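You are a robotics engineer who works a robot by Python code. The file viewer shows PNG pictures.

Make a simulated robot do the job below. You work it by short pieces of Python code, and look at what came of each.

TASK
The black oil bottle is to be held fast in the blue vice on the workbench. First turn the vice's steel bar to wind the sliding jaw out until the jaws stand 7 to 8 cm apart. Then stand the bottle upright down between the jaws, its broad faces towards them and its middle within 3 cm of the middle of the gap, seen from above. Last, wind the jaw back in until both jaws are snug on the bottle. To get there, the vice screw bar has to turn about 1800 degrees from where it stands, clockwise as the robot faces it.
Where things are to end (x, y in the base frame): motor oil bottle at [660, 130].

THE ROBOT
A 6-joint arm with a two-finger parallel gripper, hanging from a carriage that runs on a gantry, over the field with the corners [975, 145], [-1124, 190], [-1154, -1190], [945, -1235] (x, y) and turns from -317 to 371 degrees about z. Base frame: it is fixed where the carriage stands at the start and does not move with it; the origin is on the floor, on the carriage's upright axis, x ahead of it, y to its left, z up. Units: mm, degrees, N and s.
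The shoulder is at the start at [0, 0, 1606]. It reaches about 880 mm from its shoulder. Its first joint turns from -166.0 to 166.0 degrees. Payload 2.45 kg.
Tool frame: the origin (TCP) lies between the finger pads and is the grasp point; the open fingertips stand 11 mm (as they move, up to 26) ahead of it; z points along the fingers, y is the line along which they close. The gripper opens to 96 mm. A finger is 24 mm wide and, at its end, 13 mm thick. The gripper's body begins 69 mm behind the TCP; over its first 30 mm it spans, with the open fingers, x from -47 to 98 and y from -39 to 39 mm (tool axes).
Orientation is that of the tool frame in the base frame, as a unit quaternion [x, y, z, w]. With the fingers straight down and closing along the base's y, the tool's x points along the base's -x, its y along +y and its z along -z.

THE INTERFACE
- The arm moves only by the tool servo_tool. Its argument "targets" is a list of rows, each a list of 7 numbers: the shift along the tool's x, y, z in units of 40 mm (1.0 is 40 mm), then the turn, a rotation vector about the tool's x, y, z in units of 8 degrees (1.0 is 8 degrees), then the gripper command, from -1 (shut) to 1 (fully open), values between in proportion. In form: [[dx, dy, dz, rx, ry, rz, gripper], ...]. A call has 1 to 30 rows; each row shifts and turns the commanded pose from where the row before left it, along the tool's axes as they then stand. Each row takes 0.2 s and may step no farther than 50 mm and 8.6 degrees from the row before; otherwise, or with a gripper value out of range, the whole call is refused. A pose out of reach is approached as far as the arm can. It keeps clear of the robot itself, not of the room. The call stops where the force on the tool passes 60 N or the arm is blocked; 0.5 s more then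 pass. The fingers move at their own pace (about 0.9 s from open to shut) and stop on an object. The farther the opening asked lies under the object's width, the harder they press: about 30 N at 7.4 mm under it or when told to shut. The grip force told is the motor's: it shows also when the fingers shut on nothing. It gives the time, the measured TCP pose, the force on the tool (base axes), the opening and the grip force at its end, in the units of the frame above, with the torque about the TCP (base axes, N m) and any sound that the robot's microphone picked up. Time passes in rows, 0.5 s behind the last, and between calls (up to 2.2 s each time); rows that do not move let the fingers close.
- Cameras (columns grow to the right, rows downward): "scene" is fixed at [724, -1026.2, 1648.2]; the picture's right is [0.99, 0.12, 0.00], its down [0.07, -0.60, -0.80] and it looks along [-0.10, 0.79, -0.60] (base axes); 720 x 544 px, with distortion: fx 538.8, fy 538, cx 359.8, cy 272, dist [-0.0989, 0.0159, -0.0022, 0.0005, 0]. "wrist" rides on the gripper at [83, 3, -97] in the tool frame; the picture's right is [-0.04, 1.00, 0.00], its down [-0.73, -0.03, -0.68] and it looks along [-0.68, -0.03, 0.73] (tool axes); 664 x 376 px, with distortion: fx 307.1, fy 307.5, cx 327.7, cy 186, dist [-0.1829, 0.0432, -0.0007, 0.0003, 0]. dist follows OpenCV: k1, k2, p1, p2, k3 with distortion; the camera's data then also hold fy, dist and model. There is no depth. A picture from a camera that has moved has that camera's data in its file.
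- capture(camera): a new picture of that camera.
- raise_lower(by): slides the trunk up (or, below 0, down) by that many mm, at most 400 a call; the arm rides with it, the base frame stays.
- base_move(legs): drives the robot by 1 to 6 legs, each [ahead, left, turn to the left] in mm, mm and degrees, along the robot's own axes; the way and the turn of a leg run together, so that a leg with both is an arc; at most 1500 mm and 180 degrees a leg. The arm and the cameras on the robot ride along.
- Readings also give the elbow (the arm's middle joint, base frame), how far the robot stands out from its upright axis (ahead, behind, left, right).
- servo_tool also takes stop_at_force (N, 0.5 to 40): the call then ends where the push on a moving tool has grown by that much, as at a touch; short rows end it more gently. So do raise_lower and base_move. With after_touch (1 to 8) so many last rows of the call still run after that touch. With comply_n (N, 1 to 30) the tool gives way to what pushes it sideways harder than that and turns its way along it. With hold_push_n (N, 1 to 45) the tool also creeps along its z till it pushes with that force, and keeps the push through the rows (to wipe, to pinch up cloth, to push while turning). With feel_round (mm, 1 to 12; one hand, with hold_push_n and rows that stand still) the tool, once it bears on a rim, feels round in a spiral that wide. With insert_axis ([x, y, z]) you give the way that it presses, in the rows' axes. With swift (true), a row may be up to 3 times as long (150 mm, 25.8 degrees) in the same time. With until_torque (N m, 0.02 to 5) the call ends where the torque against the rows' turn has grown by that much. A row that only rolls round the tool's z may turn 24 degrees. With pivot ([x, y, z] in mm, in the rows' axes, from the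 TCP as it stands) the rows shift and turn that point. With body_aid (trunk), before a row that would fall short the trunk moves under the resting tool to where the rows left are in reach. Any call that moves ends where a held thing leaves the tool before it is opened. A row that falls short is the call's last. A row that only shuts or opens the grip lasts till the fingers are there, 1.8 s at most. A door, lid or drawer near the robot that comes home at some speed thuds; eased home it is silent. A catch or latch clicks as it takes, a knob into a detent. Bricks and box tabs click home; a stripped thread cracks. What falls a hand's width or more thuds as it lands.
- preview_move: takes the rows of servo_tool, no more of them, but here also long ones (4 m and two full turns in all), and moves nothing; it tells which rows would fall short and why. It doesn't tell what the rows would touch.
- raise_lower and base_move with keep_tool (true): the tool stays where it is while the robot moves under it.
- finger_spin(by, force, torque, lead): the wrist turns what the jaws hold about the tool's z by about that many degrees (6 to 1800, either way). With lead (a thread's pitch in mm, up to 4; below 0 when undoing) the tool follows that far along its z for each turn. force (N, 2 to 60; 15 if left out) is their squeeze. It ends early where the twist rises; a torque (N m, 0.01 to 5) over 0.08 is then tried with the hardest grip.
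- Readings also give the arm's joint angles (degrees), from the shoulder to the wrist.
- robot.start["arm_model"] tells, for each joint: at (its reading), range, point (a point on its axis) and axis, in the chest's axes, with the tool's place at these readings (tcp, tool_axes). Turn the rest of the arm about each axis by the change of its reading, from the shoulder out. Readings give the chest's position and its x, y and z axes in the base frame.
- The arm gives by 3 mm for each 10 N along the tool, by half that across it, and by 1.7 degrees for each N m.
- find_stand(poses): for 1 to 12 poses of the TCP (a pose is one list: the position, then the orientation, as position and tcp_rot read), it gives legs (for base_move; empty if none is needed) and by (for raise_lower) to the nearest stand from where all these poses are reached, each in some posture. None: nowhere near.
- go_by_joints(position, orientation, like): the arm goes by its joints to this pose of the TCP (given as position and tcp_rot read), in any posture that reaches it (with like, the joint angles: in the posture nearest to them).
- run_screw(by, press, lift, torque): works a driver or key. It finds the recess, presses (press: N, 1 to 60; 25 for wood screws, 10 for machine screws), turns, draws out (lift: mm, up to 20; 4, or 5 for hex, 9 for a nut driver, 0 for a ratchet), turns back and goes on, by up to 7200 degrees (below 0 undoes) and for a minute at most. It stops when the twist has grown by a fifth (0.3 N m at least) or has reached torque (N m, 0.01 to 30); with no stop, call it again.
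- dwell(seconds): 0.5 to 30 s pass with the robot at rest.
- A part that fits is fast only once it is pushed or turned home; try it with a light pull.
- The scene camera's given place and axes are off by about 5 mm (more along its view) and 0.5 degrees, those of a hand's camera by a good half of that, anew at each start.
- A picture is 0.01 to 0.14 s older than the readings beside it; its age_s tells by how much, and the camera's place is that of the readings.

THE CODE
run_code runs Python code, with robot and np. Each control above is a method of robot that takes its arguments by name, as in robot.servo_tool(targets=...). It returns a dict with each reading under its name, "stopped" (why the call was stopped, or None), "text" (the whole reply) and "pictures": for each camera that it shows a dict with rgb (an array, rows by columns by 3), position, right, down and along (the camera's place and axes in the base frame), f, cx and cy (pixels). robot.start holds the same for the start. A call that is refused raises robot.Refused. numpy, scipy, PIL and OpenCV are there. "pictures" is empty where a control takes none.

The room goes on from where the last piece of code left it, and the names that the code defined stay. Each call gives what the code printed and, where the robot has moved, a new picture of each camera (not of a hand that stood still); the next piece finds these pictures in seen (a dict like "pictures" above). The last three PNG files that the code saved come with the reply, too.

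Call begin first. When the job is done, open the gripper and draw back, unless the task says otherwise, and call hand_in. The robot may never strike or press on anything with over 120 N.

Request:
begin()

```text
The code runs in /workdir/runs/start0.
time_s: 0.0
position: [319.9, -421.7, 1210.4]
tcp_rot: [0.0, 1.0, 0.0, 0.0]
ft_force: [-0.7, 0.5, -1.1]
wrist_torque: [0.01, 0.0, -0.02]
gripper_width: 96.2
grasp_force: 0.2
joint angles: [52.8, 35.8, 0.0, 78.6, 0.0, -114.4, -52.8]
elbow: [142.0, -186.3, 1341.3]
trunk travel left (down, up): [-559.0, 43.0]
robot x, y, heading: [-2.8, 3.6, -0.1]
stands out: [372.0, 96.0, 104.0, 491.0]
chest position: [-0.3, 0.6, 1606.4]
chest axes: [[1.0, 0.0, 0.0], [0.0, 1.0, 0.0], [0.0, 0.0, 1.0]]
at 0 s; pictures: scene, wrist
```

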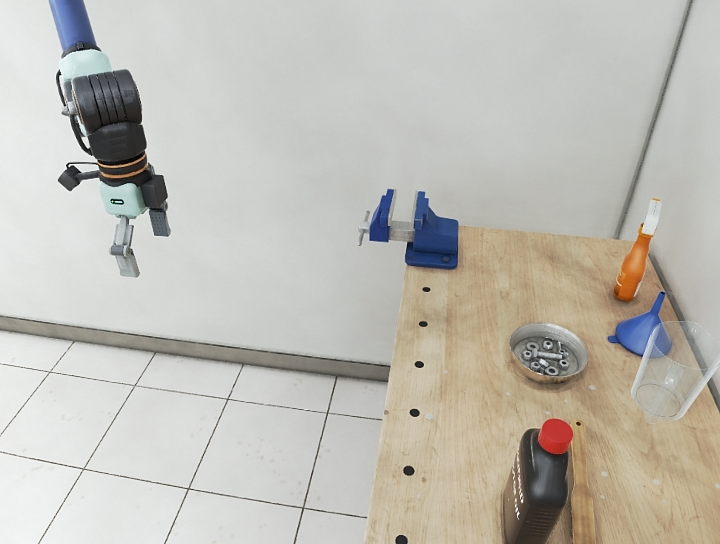

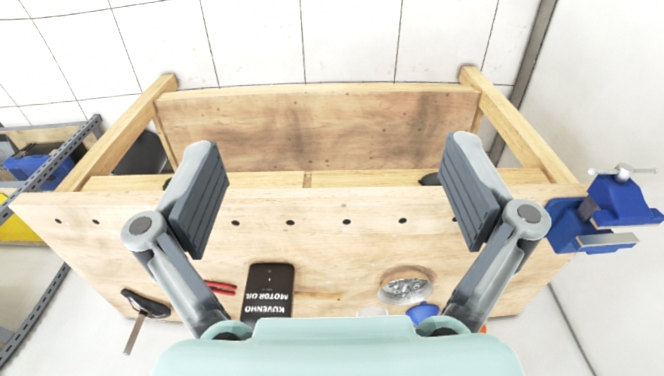

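```python
import cv2, json
from PIL import Image
s=robot.start
for k,v in s.items():
    if k!='pictures': print(k, v)
for c,p in s['pictures'].items():
    print(c,{k:v for k,v in p.items() if k!='rgb'})
def save(name,rgb,box=None,sc=2):
    im=Image.fromarray(np.asarray(rgb).astype(np.uint8))
    if box is not None: im=im.crop(box)
    im=im.resize((int(im.width*sc),int(im.height*sc)),Image.BICUBIC)
    im.save(name)
save('a.png',s['pictures']['scene']['rgb'],(330,160,490,290),6)
save('b.png',s['pictures']['scene']['rgb'],None,2)
```

```text
stopped None
text time_s: 0.0
position: [319.9, -421.7, 1210.4]
tcp_rot: [0.0, 1.0, 0.0, 0.0]
ft_force: [-0.7, 0.5, -1.1]
wrist_torque: [0.01, 0.0, -0.02]
gripper_width: 96.2
grasp_force: 0.2
joint angles: [52.8, 35.8, 0.0, 78.6, 0.0, -114.4, -52.8]
elbow: [142.0, -186.3, 1341.3]
trunk travel left (down, up): [-559.0, 43.0]
robot x, y, heading: [-2.8, 3.6, -0.1]
stands out: [372.0, 96.0, 104.0, 491.0]
chest position: [-0.3, 0.6, 1606.4]
chest axes: [[1.0, 0.0, 0.0], [0.0, 1.0, 0.0], [0.0, 0.0, 1.0]]
time_s 0.0
position [319.9, -421.7, 1210.4]
tcp_rot [0.0, 1.0, 0.0, 0.0]
ft_force [-0.7, 0.5, -1.1]
wrist_torque [0.01, 0.0, -0.02]
gripper_width 96.2
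grasp_force 0.2
joint angles [52.8, 35.8, 0.0, 78.6, 0.0, -114.4, -52.8]
elbow [142.0, -186.3, 1341.3]
trunk travel left (down, up) [-559.0, 43.0]
robot x, y, heading [-2.8, 3.6, -0.1]
stands out [372.0, 96.0, 104.0, 491.0]
chest position [-0.3, 0.6, 1606.4]
chest axes [[1.0, 0.0, 0.0], [0.0, 1.0, 0.0], [0.0, 0.0, 1.0]]
arm_model {'at': [52.83, 35.8, 0.0, 78.57, -0.01, -114.36, -52.84], 'range': [[-164.0, 164.0], [-66.0, 124.0], [0.0, 0.0], [2.0, 147.0], [-164.0, 164.0], [-115.0, 55.0], [-172.0, 172.0]], 'point': [[0.0, 0.0, 100.9], [0.0, 0.0, 0.0], [37.5, -49.5, -86.1], [143.0, -188.6, -265.8], [205.6, -271.2, -258.9], [319.3, -421.2, -173.6], [319.3, -421.2, -243.6]], 'axis': [[0.0, 0.0, -1.0], [-0.7969, -0.6041, 0.0], [0.0, 0.0, 0.0], [-0.7969, -0.6041, 0.0], [0.5503, -0.7259, 0.4126], [-0.7969, -0.6041, 0.0001], [0.0, -0.0002, -1.0]], 'slides': [False, False, False, False, False, False, False], 'tcp': [319.3, -421.3, -395.2], 'tool_axes': [[-1.0, 0.0, 0.0], [0.0, 1.0, -0.0002], [0.0, -0.0002, -1.0]]}
scene {'position': array([  724. , -1026.2,  1648.2]), 'right': array([0.9922, 0.1247, 0.    ]), 'down': array([ 0.0748, -0.5954, -0.8   ]), 'along': array([-0.0998,  0.7937, -0.6   ]), 'f': 538.8, 'cx': 359.8, 'cy': 272.0, 'fy': 538.0, 'dist': array([-0.0989,  0.0159, -0.0022,  0.0005,  0.    ]), 'model': 'radial', 'age_s': 0.101}
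wrist {'position': array([ 236.1, -419. , 1306.5]), 'right': array([ 4.070e-02,  9.992e-01, -5.000e-04]), 'down': array([ 0.7329, -0.0295,  0.6798]), 'along': array([ 0.6792, -0.0279, -0.7335]), 'f': 307.1, 'cx': 327.7, 'cy': 186.0, 'fy': 307.5, 'dist': array([-0.1829,  0.0432, -0.0007,  0.0003,  0.    ]), 'model': 'radial', 'age_s': 0.098}
at 0 s; pictures: a.png, b.png
```

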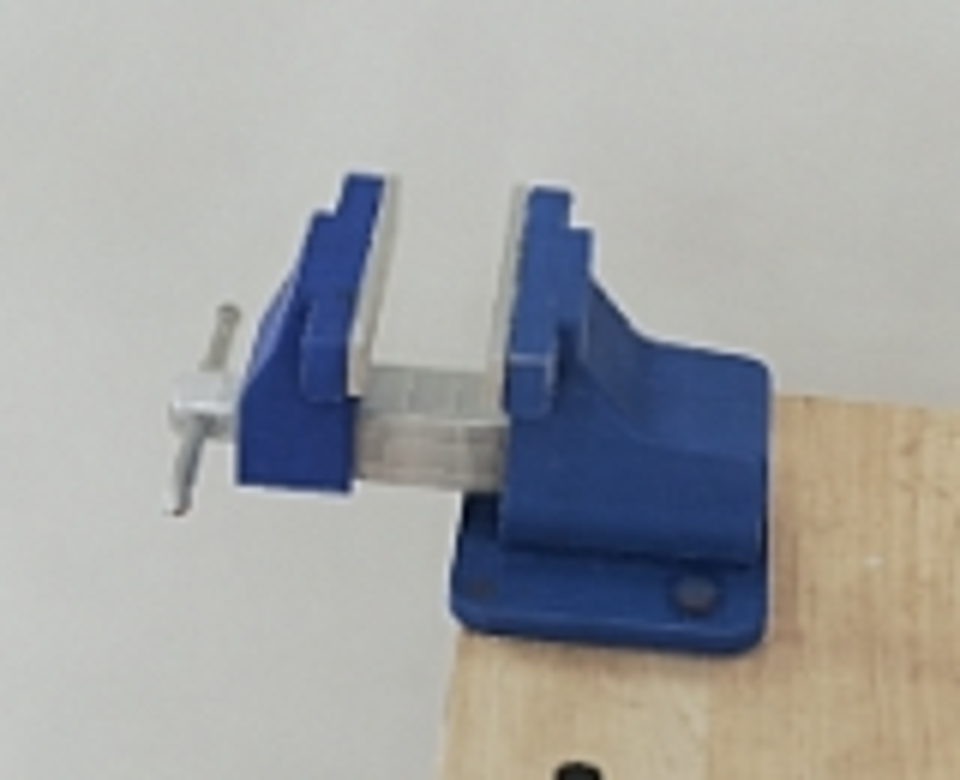

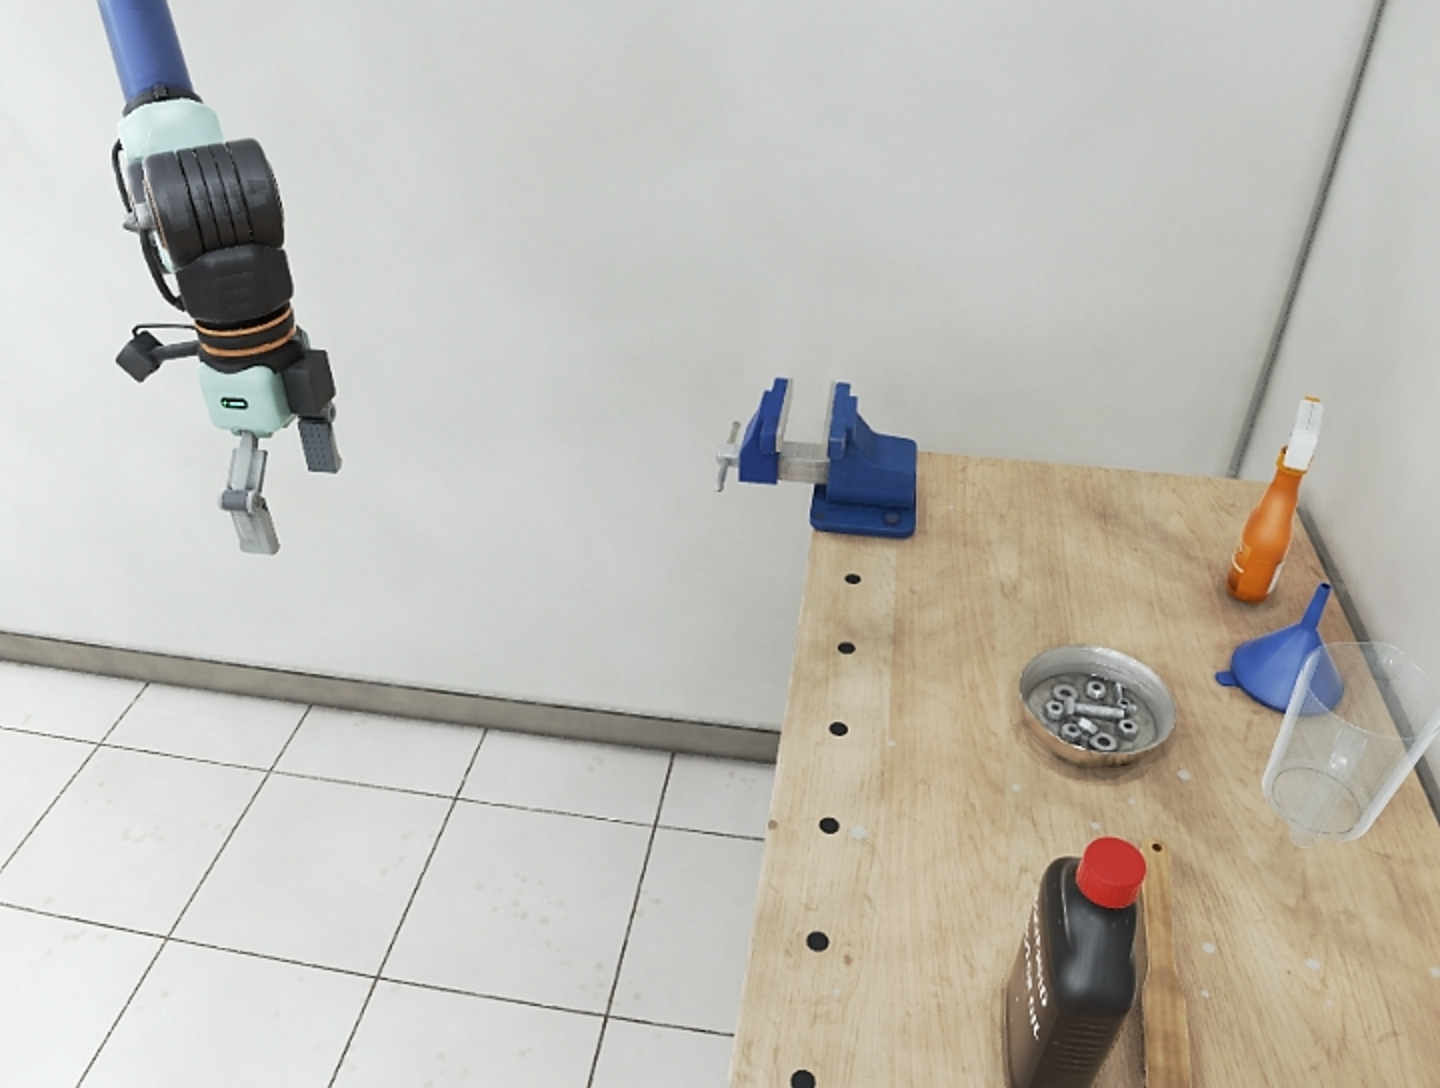

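```python
from scipy.spatial.transform import Rotation as R
def K(p): return np.array([[p['f'],0,p['cx']],[0,p['fy'],p['cy']],[0,0,1.]])
def ray(p,u,v):
    x=cv2.undistortPointsIter(np.array([[[u,v]]],float),K(p),np.array(p['dist'],float),None,None,(cv2.TERM_CRITERIA_COUNT|cv2.TERM_CRITERIA_EPS,100,1e-9))[0,0]
    d=x[0]*np.array(p['right'])+x[1]*np.array(p['down'])+np.array(p['along'])
    return np.array(p['position'],float),d/np.linalg.norm(d)
def proj(p,X):
    X=np.atleast_2d(np.array(X,float))-p['position']
    C=np.stack([X@p['right'],X@p['down'],X@p['along']],1)
    return cv2.projectPoints(C,np.zeros(3),np.zeros(3),K(p),np.array(p['dist'],float))[0][:,0]
def tri(*obs):
    A=np.zeros((3,3));b=np.zeros(3);rs=[]
    for p,u,v in obs:
        o,d=ray(p,u,v);M=np.eye(3)-np.outer(d,d);A+=M;b+=M@o;rs.append((o,M))
    X=np.linalg.solve(A,b)
    return X.round(1),[round(float(np.linalg.norm(M@(X-o))),1) for o,M in rs]
def hit(p,u,v,ax,val):
    o,d=ray(p,u,v);return (o+d*(val-o[ax])/d[ax]).round(1)
S0=s['pictures']['scene'];W0=s['pictures']['wrist']
save('a.png',W0['rgb'],(520,130,664,280),6)
print(tri((S0,361,227),(W0,623,175)))
print('hole',tri((S0,426,289),(W0,452,219)),tri((S0,423,324),(W0,402,221)),tri((S0,423,324),(W0,452,219)),tri((S0,419,364),(W0,402,221)),tri((S0,414,412),(W0,346,222)))
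print('dish',tri((S0,548,357),(W0,405,290)))
```

```text
(array([581.7, 136.9, 921.5]), [6.9, 6.9])
hole (array([ 739.9, -154.1,  916.1]), [35.0, 35.0]) (array([ 735.1, -264.6,  919. ]), [34.0, 34.0]) (array([ 751.9, -162.7,  869.4]), [0.5, 0.5]) (array([ 748.8, -278.9,  869.9]), [2.5, 2.5]) (array([ 744.5, -401.4,  871.9]), [1.8, 1.8])
dish (array([1001.7, -245.6,  896.4]), [10.6, 10.6])
at 0 s; pictures: a.png
```

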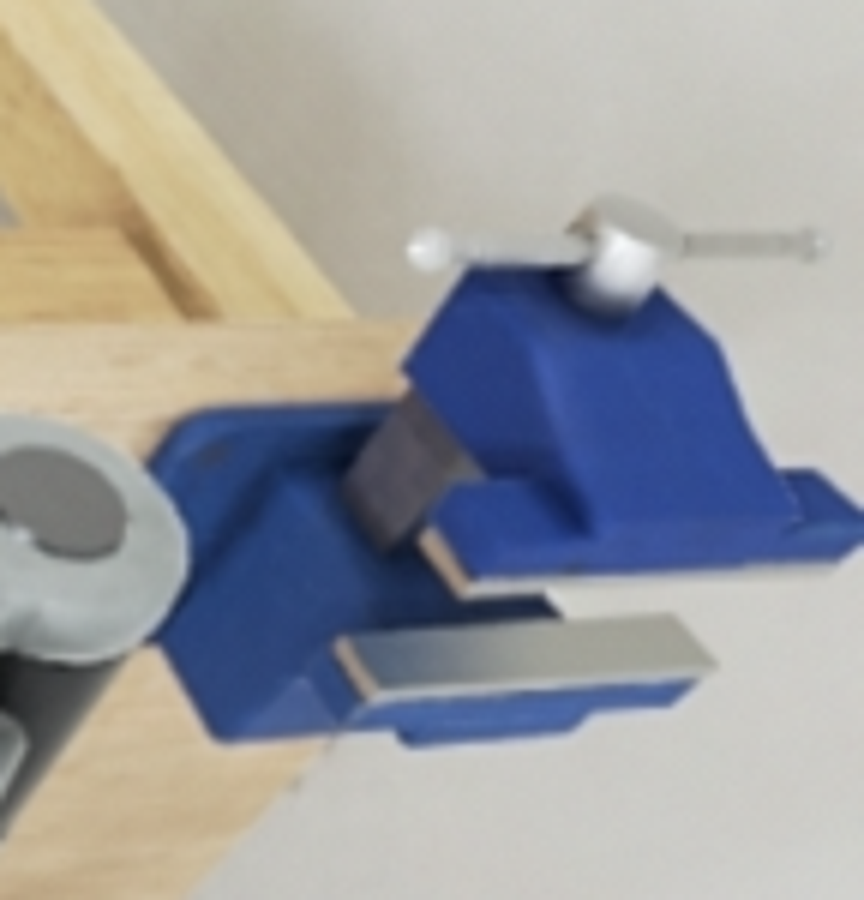

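```python
print('wall',hit(S0,300,373,2,0),hit(S0,20,333,2,0),hit(S0,385,382,2,0))
print('bench corners',hit(S0,648,241,2,870),hit(S0,405,268,2,870),hit(S0,367,540,2,870),hit(S0,460,227,2,870))
print('bottle',hit(W0,250,264,2,870),hit(W0,294,264,2,870))
for z in (1050,1080,1100,1120): print('cap',hit(S0,556,431,2,z))
def quat(xa,za):
    za=np.array(za,float);za/=np.linalg.norm(za);xa=np.array(xa,float);xa-=za*(xa@za);xa/=np.linalg.norm(xa)
    return R.from_matrix(np.stack([xa,np.cross(za,xa),za],1)).as_quat()
q=quat([0,0,1],[1,0,0]);print(q)
q2=quat([0,0,-1],[1,0,0])
print(robot.find_stand(poses=[[580,137,921,*q],[450,137,921,*q]])['text'])
print(robot.find_stand(poses=[[580,137,921,*q2],[450,137,921,*q2]])['text'])
```

```text
wall [292.9 438.1   0. ] [-1040.2   491.5     0. ] [642.5 433.6   0. ]
bench corners [1345.4  236.   870. ] [701.6  33.  870. ] [ 687.1 -648.6  870. ] [839.5 239.7 870. ]
bottle [ 910.  -650.2  870. ] [ 911.  -533.7  870. ]
cap [ 931.7 -557.7 1050. ]
cap [ 921.3 -581.2 1080. ]
cap [ 914.4 -596.9 1100. ]
cap [ 907.4 -612.5 1120. ]
[0.70710678 0.         0.70710678 0.        ]
legs: []
by: -400.0
legs: []
by: -400.0
at 0 s; pictures: scene, wrist
```

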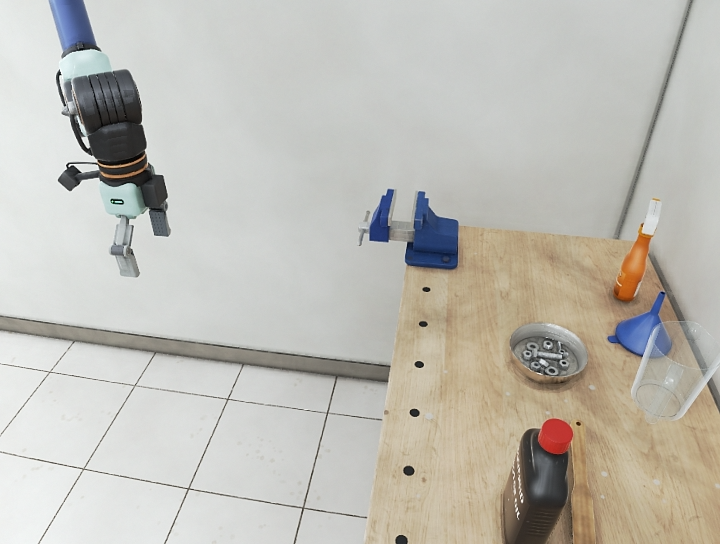

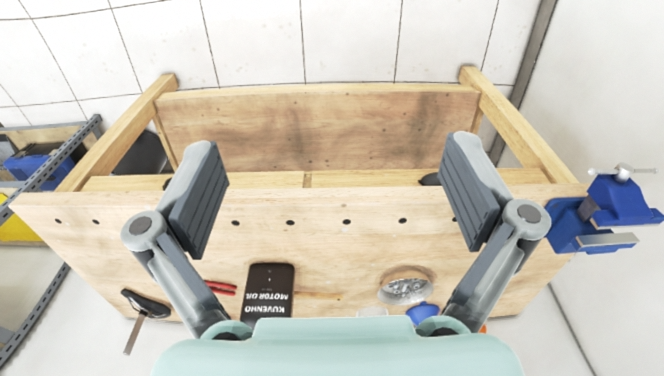

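```python
st={'r':s,'g':1.0}
def upd(r,show=True):
    st['r']=r
    if show: print('t',r['time_s'],'p',r['position'],'q',np.round(r['tcp_rot'],3).tolist(),'F',r['ft_force'],'T',r['wrist_torque'],'w',r['gripper_width'],'gf',r['grasp_force'],'J',r['joint angles'],'stop',r['stopped'], [l for l in r['text'].split('\n') if 'sound' in l or 'heard' in l])
    return r
def pose(): return np.array(st['r']['position'],float),R.from_quat(st['r']['tcp_rot'])
def rows_to(p1,q1=None,g=None,step=40,ang=7,start=None):
    p0,r0=start if start else pose()
    r1=r0 if q1 is None else (q1 if isinstance(q1,R) else R.from_quat(q1))
    g=st['g'] if g is None else g
    d=np.array(p1,float)-p0; rv=(r0.inv()*r1).as_rotvec()
    n=max(1,int(np.ceil(max(np.linalg.norm(d)/step,np.degrees(np.linalg.norm(rv))/ang))))
    rows=[]
    for i in range(n):
        ri=r0*R.from_rotvec(rv*i/n)
        rows.append([*(ri.inv().apply(d/n)/40),*(np.degrees(rv/n)/8),g])
    return [[float(x) for x in r] for r in rows]
def goto(p1,q1=None,g=None,step=40,ang=7,show=True,**kw):
    rows=rows_to(p1,q1,g,step,ang)
    if g is not None: st['g']=g
    for i in range(0,len(rows),30):
        r=upd(robot.servo_tool(targets=rows[i:i+30],**kw),show)
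        if r['stopped']: break
    return r
def grip(g,n=1,show=True):
    st['g']=g
    return upd(robot.servo_tool(targets=[[0,0,0,0,0,0,g]]*n),show)
def cap(c): return robot.capture(camera=c)['pictures'][c]
AM=s['arm_model']
def fk(J):
    T=np.eye(4)
    for j in range(7):
        a=np.array(AM['axis'][j]);
        if np.linalg.norm(a)<.5: continue
        Rm=R.from_rotvec(a/np.linalg.norm(a)*np.radians(J[j]-AM['at'][j])).as_matrix();pt=np.array(AM['point'][j])
        M=np.eye(4);M[:3,:3]=Rm;M[:3,3]=pt-Rm@pt;T=T@M
    return T[:3,:3]@np.array(AM['tcp'])+T[:3,3],T[:3,:3]@np.array(AM['tool_axes']).T
for J in ([0,-10,0,70,0,30,0],[0,-30,0,90,0,30,0],[0,0,0,60,0,30,0],[0,-20,0,140,0,-30,0]):
    print(J,np.round(fk(J)[0]),np.round(fk(J)[1].T,2).tolist())
qv=quat([-.26,0,.97],[.97,0,.26])
qv=quat([0,0,1],[1,0,0])
print(robot.preview_move(targets=rows_to([450,0,1100],quat([-.5,0,-.866],[.866,0,-.5]),step=400,ang=90))['text'])
```

```text
[0, -10, 0, 70, 0, 30, 0] [ 441.   -0. -539.] [[-0.0, 0.0, -1.0], [0.0, 1.0, 0.0], [1.0, -0.0, -0.0]]
[0, -30, 0, 90, 0, 30, 0] [ 321.   -0. -508.] [[-0.0, 0.0, -1.0], [0.0, 1.0, 0.0], [1.0, -0.0, -0.0]]
[0, 0, 0, 60, 0, 30, 0] [ 503.   -0. -538.] [[-0.0, 0.0, -1.0], [0.0, 1.0, 0.0], [1.0, -0.0, -0.0]]
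[0, -20, 0, 140, 0, -30, 0] [ 416.   -0. -225.] [[-0.0, 0.0, -1.0], [0.0, 1.0, 0.0], [1.0, -0.0, -0.0]]
every row is in reach
at 0 s; pictures: scene, wrist
```

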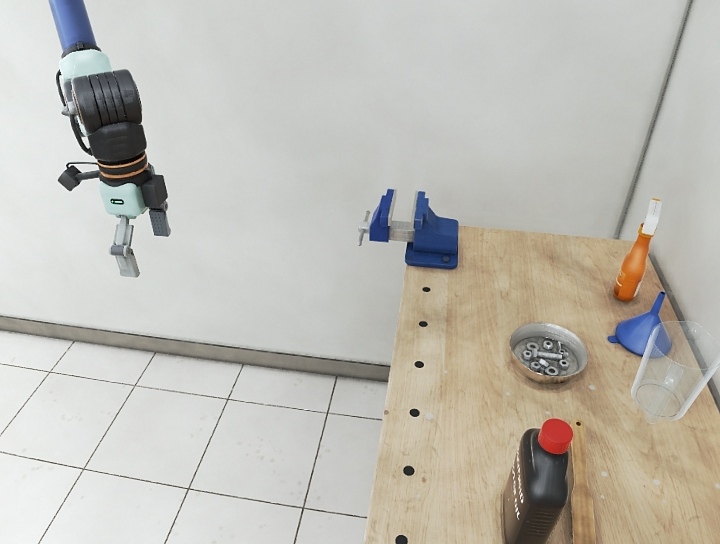

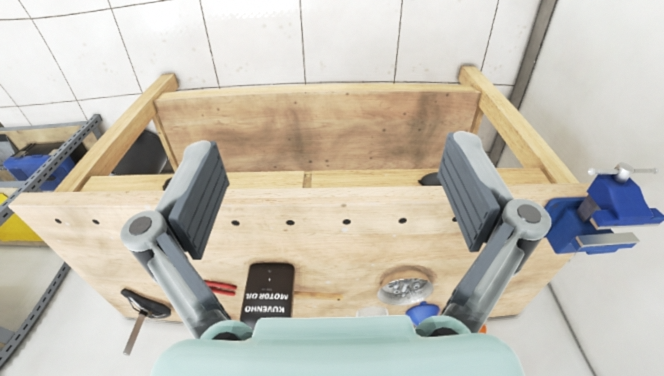

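```python
qd=[0,1,0,0]
goto([450,0,1130],qd)
r=upd(robot.base_move(legs=[[60,125,0]]))
print(r['text'])
```

```text
t 0.7 p [328.9, -393.6, 1203.4] q [0.0, 1.0, -0.001, 0.0] F [0.4, 0.0, 0.4] T [0.0, 0.01, 0.01] w 96.2 gf 0.0 J [50.2, 33.0, 0.0, 82.4, -0.1, -115.3, -50.2] stop None []
t 2.2 p [386.2, -268.9, 1202.6] q [0.001, 1.0, 0.0, 0.0] F [-0.5, -0.6, -0.7] T [-0.02, 0.01, 0.02] w 96.2 gf 0.0 J [50.2, 33.0, 0.0, 82.2, 0.0, -115.2, -50.2] stop None []
time_s: 2.2
position: [386.2, -268.9, 1202.6]
tcp_rot: [0.001, 1.0, 0.0, 0.0]
ft_force: [-0.5, -0.6, -0.7]
wrist_torque: [-0.02, 0.01, 0.02]
gripper_width: 96.2
grasp_force: 0.0
joint angles: [50.2, 33.0, 0.0, 82.2, 0.0, -115.2, -50.2]
elbow: [199.6, -45.4, 1330.5]
trunk travel left (down, up): [-559.0, 43.0]
robot x, y, heading: [58.7, 127.2, -0.1]
stands out: [382.0, 97.0, 104.0, 464.0]
chest position: [59.0, 127.0, 1606.7]
chest axes: [[1.0, -0.0017, 0.0], [0.0017, 1.0, 0.0], [0.0, 0.0, 1.0]]
at 2 s; pictures: scene, wrist
```

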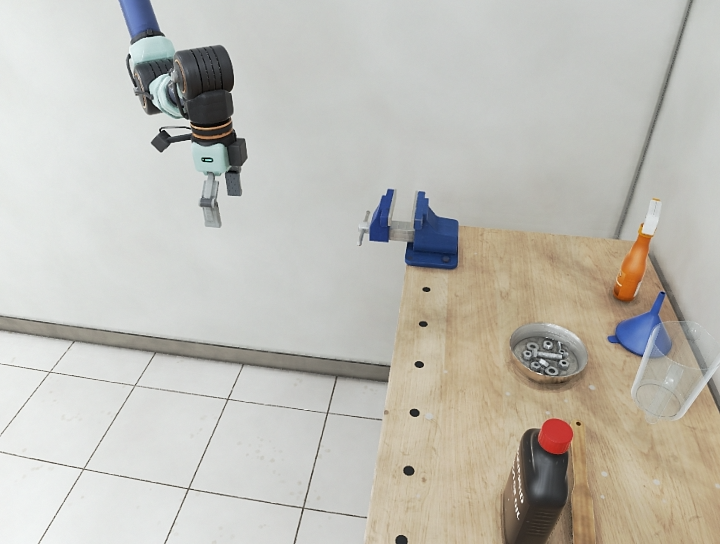

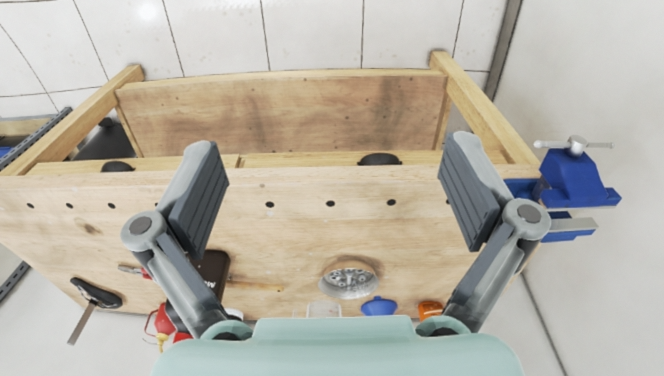

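```python
KEYS=('time_s','position','tcp_rot','ft_force','wrist_torque','gripper_width','grasp_force','joint angles','elbow','trunk travel','robot x','stands out','chest')
def upd(r,show=True):
    st['r']=r
    ex=[l for l in r['text'].split('\n') if not l.startswith(KEYS)]
    if show: print('t',r['time_s'],'p',r['position'],'q',np.round(r['tcp_rot'],3).tolist(),'F',r['ft_force'],'T',r['wrist_torque'],'w',r['gripper_width'],'gf',r['grasp_force'],'J',r['joint angles'],'stop',r['stopped'], ex)
    elif ex or r['stopped']: print('  >>',r['stopped'],ex)
    return r
goto([386,-269,1100],qd)
goto([500,130,1090],qd)
```

```text
t 3.4 p [385.7, -265.4, 1100.1] q [0.001, 1.0, 0.0, 0.0] F [0.3, -0.5, 0.3] T [0.0, 0.01, -0.01] w 96.2 gf 0.1 J [50.1, 29.3, 0.0, 68.6, 0.0, -98.0, -50.1] stop None ["joints allow a turn about the tool's z of: [220.0, -120.0]"]
t 6.2 p [499.3, 127.9, 1090.2] q [0.001, 1.0, -0.001, 0.0] F [-0.5, -0.7, 0.5] T [0.02, -0.01, -0.01] w 96.2 gf 0.1 J [-0.3, 16.7, 0.0, 86.5, -0.1, -103.3, 0.3] stop None ["joints allow a turn about the tool's z of: [170.0, -170.0]"]
at 6 s; pictures: scene, wrist
```

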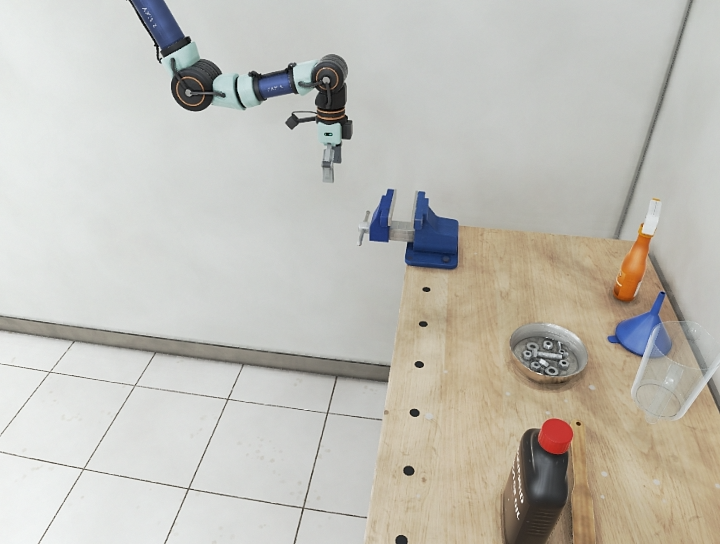

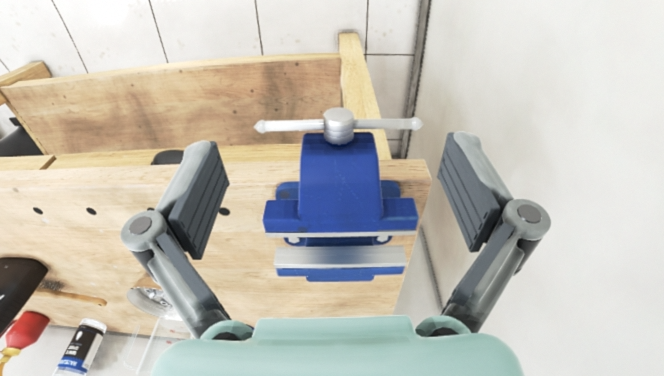

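```python
V1=seen['wrist'];S1=seen['scene']
goto([690,130,1090],qd); V2=cap('wrist')
goto([500,130,1090],qd,show=False)
goto([480,130,960],qd); V3=cap('wrist')
save('a.png',V1['rgb'],(230,80,450,300),5)
save('b.png',V2['rgb'],(180,0,500,220),4)
save('c.png',V3['rgb'],(180,100,500,340),4)
```

```text
t 8.1 p [652.2, 130.2, 1092.4] q [0.001, 1.0, 0.0, 0.0] F [0.4, -0.3, 0.0] T [0.01, 0.0, 0.02] w 96.2 gf 0.1 J [-0.4, 55.8, 0.0, 17.3, 0.0, -73.1, 0.4] stop None ['out of reach, approached as far as the arm can: row 5 (row 5: the arm is stretched; short by 39.0 mm and 0.0 degrees)', "joints allow a turn about the tool's z of: [170.0, -170.0]"]
  >> None ["joints allow a turn about the tool's z of: [170.0, -170.0]"]
t 10.9 p [476.5, 130.1, 959.0] q [0.001, 1.0, 0.0, -0.003] F [-0.5, -0.2, 0.2] T [-0.01, -0.01, 0.0] w 96.2 gf 0.1 J [-0.5, 15.2, 0.0, 63.9, 0.0, -79.5, 0.5] stop None ["joints allow a turn about the tool's z of: [170.0, -170.0]"]
at 11 s; pictures: scene, wrist, a.png, b.png, c.png
```

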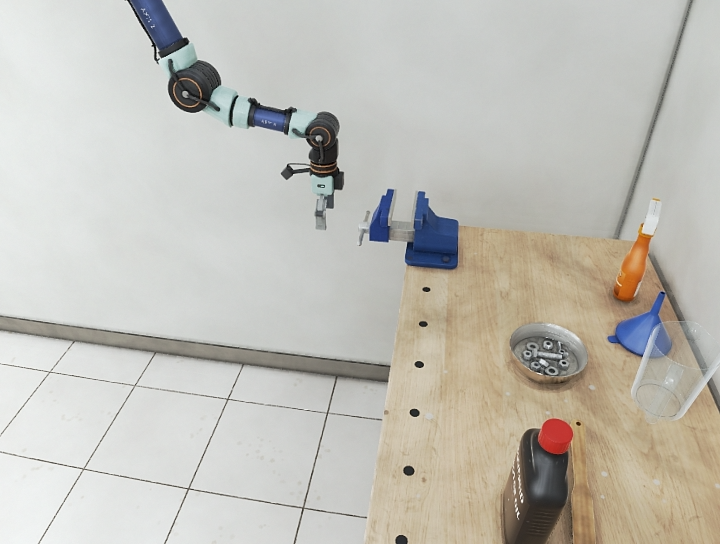

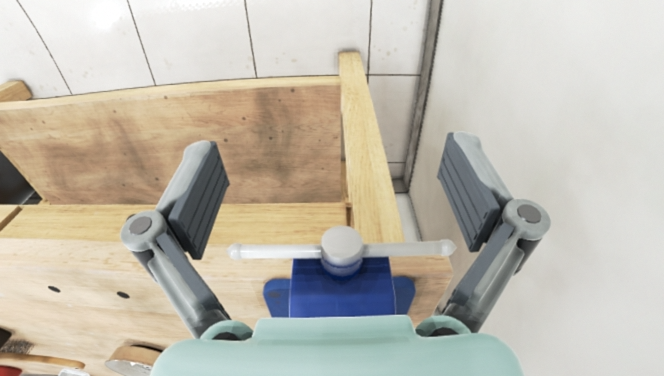

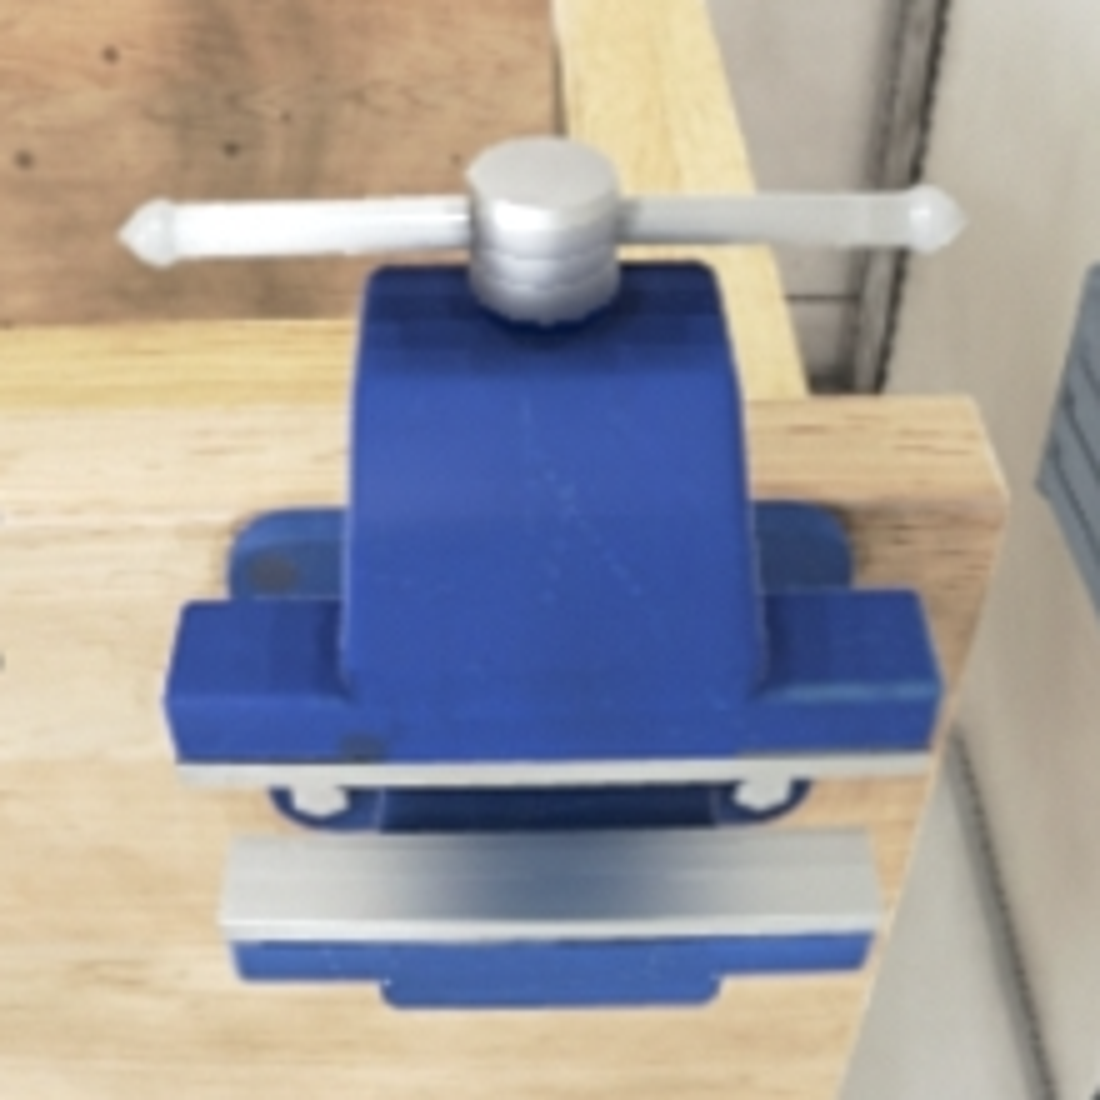

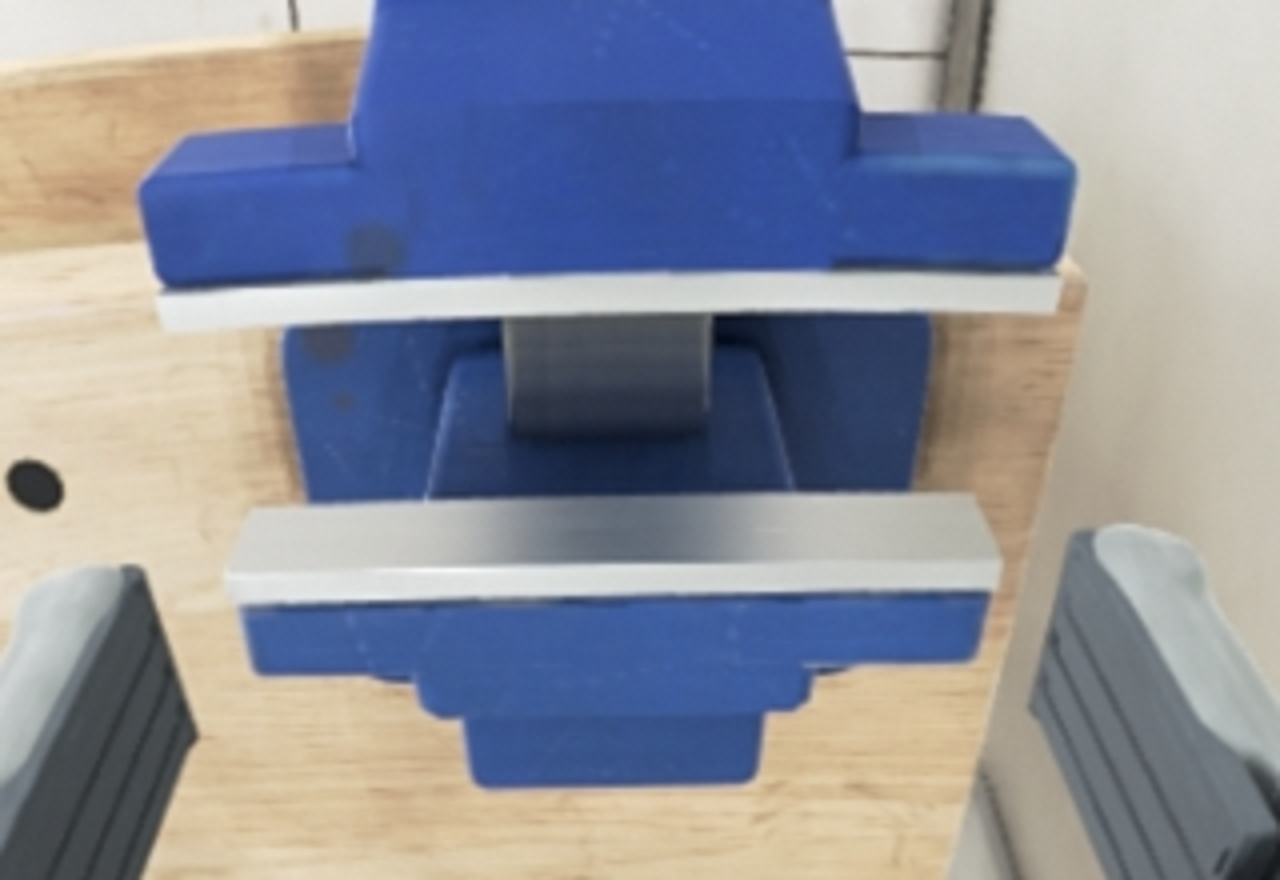

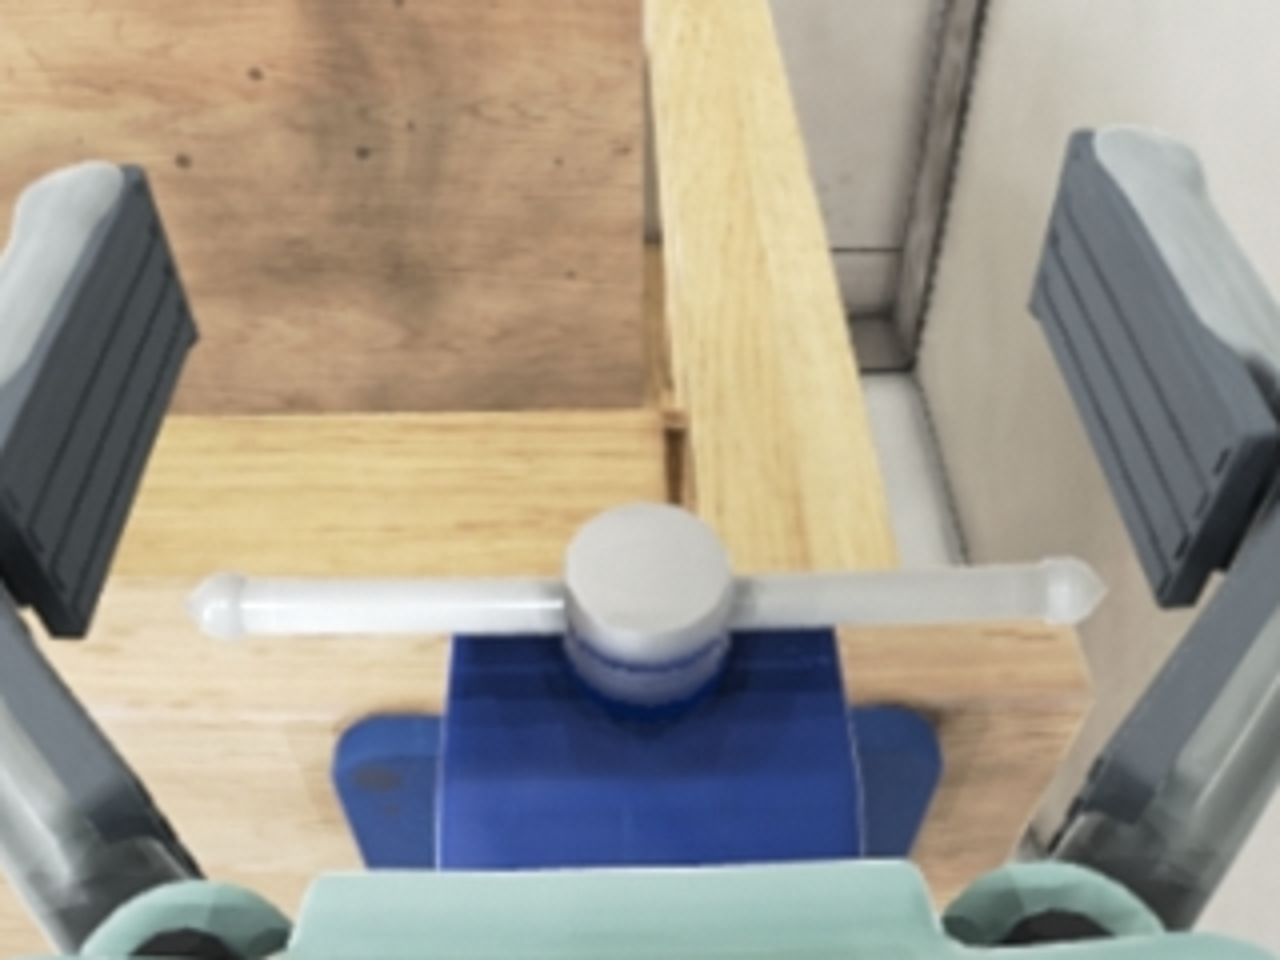

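```python
a=lambda u,v:(V1,230+u/5-.5,80+v/5-.5)
b=lambda u,v:(V2,180+u/4-.5,0+v/4-.5)
c=lambda u,v:(V3,180+u/4-.5,100+v/4-.5)
sc=lambda u,v:(S0,330+u/6-.5,160+v/6-.5)
print('hub face',tri(a(543,175),c(649,569)))
print('tipL',tri(a(118,236),c(186,606)),'tipR',tri(a(968,217),c(1106,587)))
print('knobL',tri(a(160,235),c(226,606)),'knobR',tri(a(928,218),c(1066,590)))
print('slide inner top L',tri(a(182,787),b(163,334)),'R',tri(a(932,774),b(1059,310)))
print('fixed inner top L',tri(a(219,918),b(227,577)),'R',tri(a(880,912),b(1000,561)))
print('fixed inner bottom L',tri(a(235,838),b(250,508)),'R',tri(a(868,828),b(975,492)))
print('scene hub',proj(S0,tri(a(543,175),c(649,569))[0]))
for X in [(582,137,921)]: print(np.linalg.norm(V3['position']-X),np.linalg.norm(V1['position']-X))
```

```text
hub face (array([561.2, 135.7, 929.6]), [0.4, 0.4])
tipL (array([571.5,  52.1, 928.4]), [0.6, 0.6]) tipR (array([572.8, 218.1, 929.1]), [0.0, 0.0])
knobL (array([571.6,  60.1, 928.4]), [0.2, 0.2]) knobR (array([572.7, 210.3, 929.4]), [0.2, 0.2])
slide inner top L (array([ 645.6,   62.2, 1006.3]), [0.8, 0.8]) R (array([ 647.9,  205.6, 1005.6]), [0.6, 0.6])
fixed inner top L (array([ 695.6,   60.6, 1003.1]), [0.6, 0.6]) R (array([ 697.5,  203.5, 1004.1]), [0.0, 0.0])
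fixed inner bottom L (array([692.1,  62.1, 984.4]), [1.0, 1.0]) R (array([695.5, 203.7, 983.2]), [0.2, 0.2])
scene hub [[353.25902041 221.30479874]]
230.5868599898962 312.4275756075318
at 11 s; pictures: none, as the robot has not moved
```

```python
goto([420,135,1060],qd)
upd(robot.raise_lower(by=-140))
AX=np.array([np.cos(np.radians(-1.25)),np.sin(np.radians(-1.25)),0])
Q0=R.from_quat(quat([0,0,-1],AX))
def Qr(a): return Q0*R.from_euler('z',a,degrees=True)
H=np.array([561.2,135.7,929.6])
r=upd(robot.go_by_joints(position=list(H-AX*130),orientation=list(Q0.as_quat()),like=[0,-20,0,78,0,33,0]))
```

```text
t 11.9 p [420.9, 135.2, 1060.1] q [0.001, 1.0, 0.001, 0.003] F [-0.8, 0.3, 0.0] T [-0.01, 0.0, 0.06] w 96.2 gf 0.2 J [-1.4, 3.1, 0.0, 98.8, 0.0, -101.6, 1.3] stop None ["joints allow a turn about the tool's z of: [170.0, -170.0]"]
t 14.1 p [421.9, 135.1, 921.6] q [0.001, 1.0, -0.001, 0.0] F [0.1, 0.3, -0.3] T [0.0, -0.01, 0.0] w 96.2 gf 0.1 J [-1.3, 3.3, 0.0, 98.2, 0.0, -101.5, 1.3] stop None []
t 17.2 p [431.3, 140.2, 930.2] q [0.01, 0.707, -0.009, 0.707] F [0.5, -0.6, 0.0] T [0.01, 0.04, -0.02] w 96.2 gf 0.0 J [-6.7, -19.7, 0.0, 77.4, 14.9, 33.2, -12.5] stop None []
at 17 s; pictures: scene, wrist
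```

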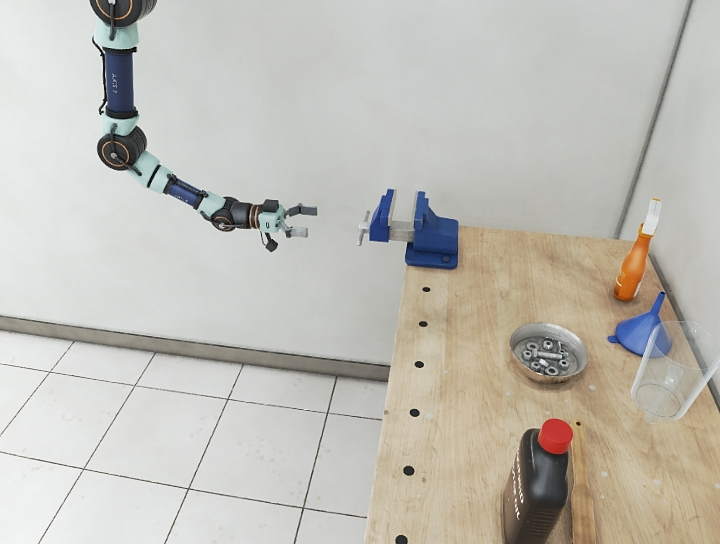

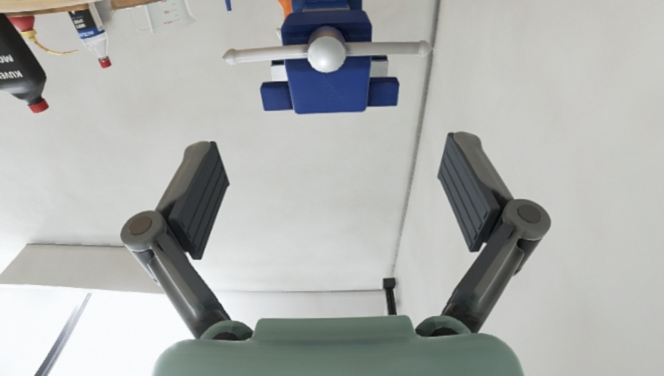

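```python
def upd(r,show=True):
    st['r']=r
    ex=[l for l in r['text'].split('\n') if not l.startswith(KEYS+('joints allow',))]
    if show: print('t',r['time_s'],'p',r['position'],'q',np.round(r['tcp_rot'],3).tolist(),'F',r['ft_force'],'T',r['wrist_torque'],'w',r['gripper_width'],'gf',r['grasp_force'],'J',r['joint angles'],'stop',r['stopped'], ex)
    elif ex or r['stopped']: print('  >>',r['stopped'],ex)
    return r
def roll():
    p,r=pose(); return float(np.degrees((Q0.inv()*r).as_rotvec()[2]))
def settle(p,q,n=1,show=True):
    for i in range(n):
        rows=rows_to(p,q)+[[0,0,0,0,0,0,st['g']]]*2
        r=upd(robot.servo_tool(targets=rows),show and i==n-1)
    return r
P=H-AX*55
RV={}
for an in (0,90,0,-90):
    goto(P,Qr(an),show=False); settle(P,Qr(an)); RV[an]=cap('wrist')
def tile(name,ims,box,sc):
    o=np.concatenate([im[box[1]:box[3],box[0]:box[2]] for im in ims],1); save(name,o,None,sc)
print([proj(RV[an],H) for an in RV])
tile('a.png',[RV[an]['rgb'] for an in (-90,0,90)],(280,40,380,170),5)
```

```text
t 18.8 p [506.0, 136.4, 927.9] q [0.006, 0.706, -0.01, 0.708] F [0.0, -0.5, 0.1] T [0.04, 0.0, 0.03] w 96.2 gf 0.1 J [-4.2, -8.8, 0.0, 68.6, 10.6, 30.8, -9.5] stop None ['mean force: [-0.57, 0.43, 0.07]']
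t 22.6 p [506.8, 137.8, 929.5] q [0.504, 0.496, 0.495, 0.505] F [0.6, 0.1, 0.6] T [0.01, 0.0, -0.01] w 96.2 gf 0.0 J [-3.7, -8.8, 0.0, 68.9, 9.3, 30.2, 81.8] stop None ['mean force: [0.11, -0.16, 0.05]']
t 26.4 p [506.8, 135.6, 929.4] q [0.007, 0.707, -0.007, 0.707] F [0.5, -0.7, -0.7] T [-0.03, 0.0, 0.03] w 96.2 gf 0.0 J [-3.3, -8.9, 0.0, 69.1, 8.6, 30.0, -7.4] stop None ['mean force: [0.43, -0.05, 0.13]']
t 30.1 p [505.8, 137.2, 930.4] q [0.494, -0.504, 0.507, -0.495] F [0.8, 0.3, 0.8] T [0.03, 0.03, 0.0] w 96.2 gf 0.0 J [-3.9, -8.8, 0.0, 68.6, 10.0, 30.9, -98.7] stop None ['mean force: [-0.08, 0.32, -0.17]']
[array([[329.00612446, 109.94949316]]), array([[328.2041441 , 110.30532109]]), array([[327.06817206, 107.08836319]])]
at 30 s; pictures: scene, wrist, a.png
```

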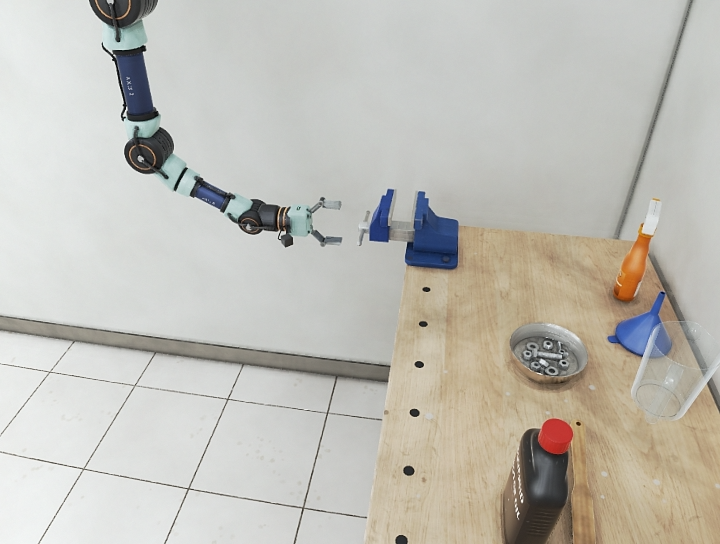

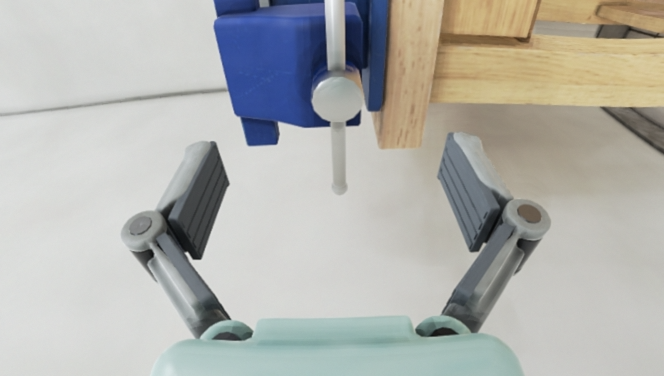

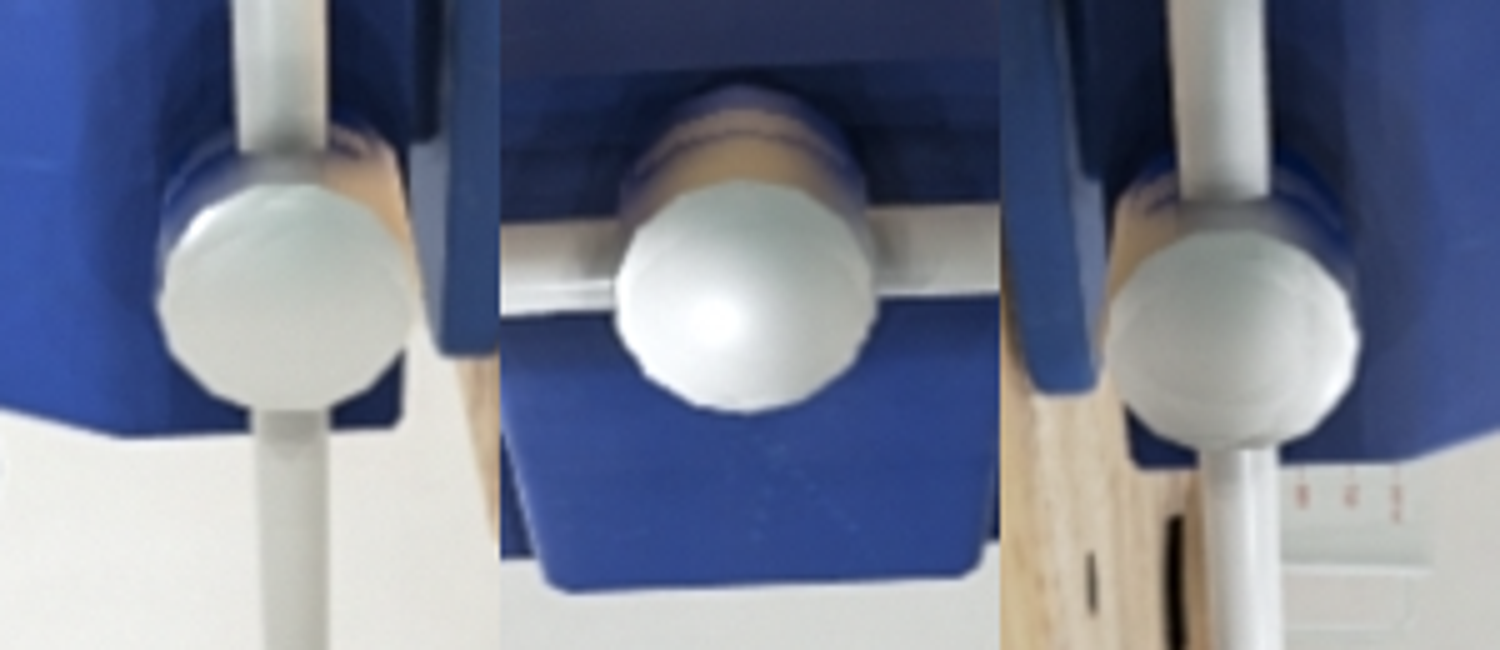

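```python
from scipy.optimize import least_squares
def corr(p,e):
    B=np.stack([p['right'],p['down'],p['along']],1)
    B2=B@R.from_rotvec(np.radians(e[3:6])).as_matrix()
    q=dict(p);q['position']=p['position']+B@e[:3];q['right'],q['down'],q['along']=B2.T
    return q
obs={'hub':[a(543,175),c(649,569),(RV[-90],336.7,98.7),(RV[0],328.7,98.7),(RV[90],325.7,107.5)],
 'tl':[a(118,236),c(186,606)],'tr':[a(968,217),c(1106,587)],
 'sl':[a(182,787),b(163,334)],'sr':[a(932,774),b(1059,310)],'fl':[a(219,918),b(227,577)],'fr':[a(880,912),b(1000,561)]}
def bundle(obs):
    names=list(obs);X0=np.concatenate([np.zeros(6)]+[tri(*obs[n])[0] for n in names])
    def res(x):
        o=[x[:3]/2.5,x[3:6]/.3]
        for i,n in enumerate(names):
            for p,u,v in obs[n]: o.append((proj(corr(p,x[:6]),x[6+3*i:9+3*i])[0]-[u,v])/.7)
        return np.concatenate(o)
    f=least_squares(res,X0)
    print('cam',f.x[:6].round(2),'res',(f.fun[6:]*.7).round(1))
    for i,n in enumerate(names): print(n,f.x[6+3*i:9+3*i].round(1))
    return f.x
x=bundle(obs);E=x[:6]
print(tri(*obs['hub'][2:]))
```

```text
cam [-1.92 -0.35  2.72 -0.24 -0.04  0.33] res [ 0.5  0.4  0.1 -0.4 -0.3 -0.3  0.1  0.2 -0.3  0.2  0.3  0.1 -0.3 -0.
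 -0.1  0.   0.1 -0.  -0.4  0.1  0.3 -0.1 -0.5 -0.1  0.4  0.1 -0.2  0.1
  0.1 -0.   0.3  0.1 -0.2 -0. ]
hub [565.4 133.9 926.2]
tl [573.8  49.8 926.3]
tr [576.3 216.3 927.1]
sl [ 647.4   60.1 1004.8]
sr [ 650.1  203.  1004.9]
fl [ 697.2   58.3 1001.9]
fr [ 699.1  200.8 1004.1]
(array([567.8, 134.5, 926.1]), [2.0, 1.0, 2.1])
at 30 s; pictures: none, as the robot has not moved
```

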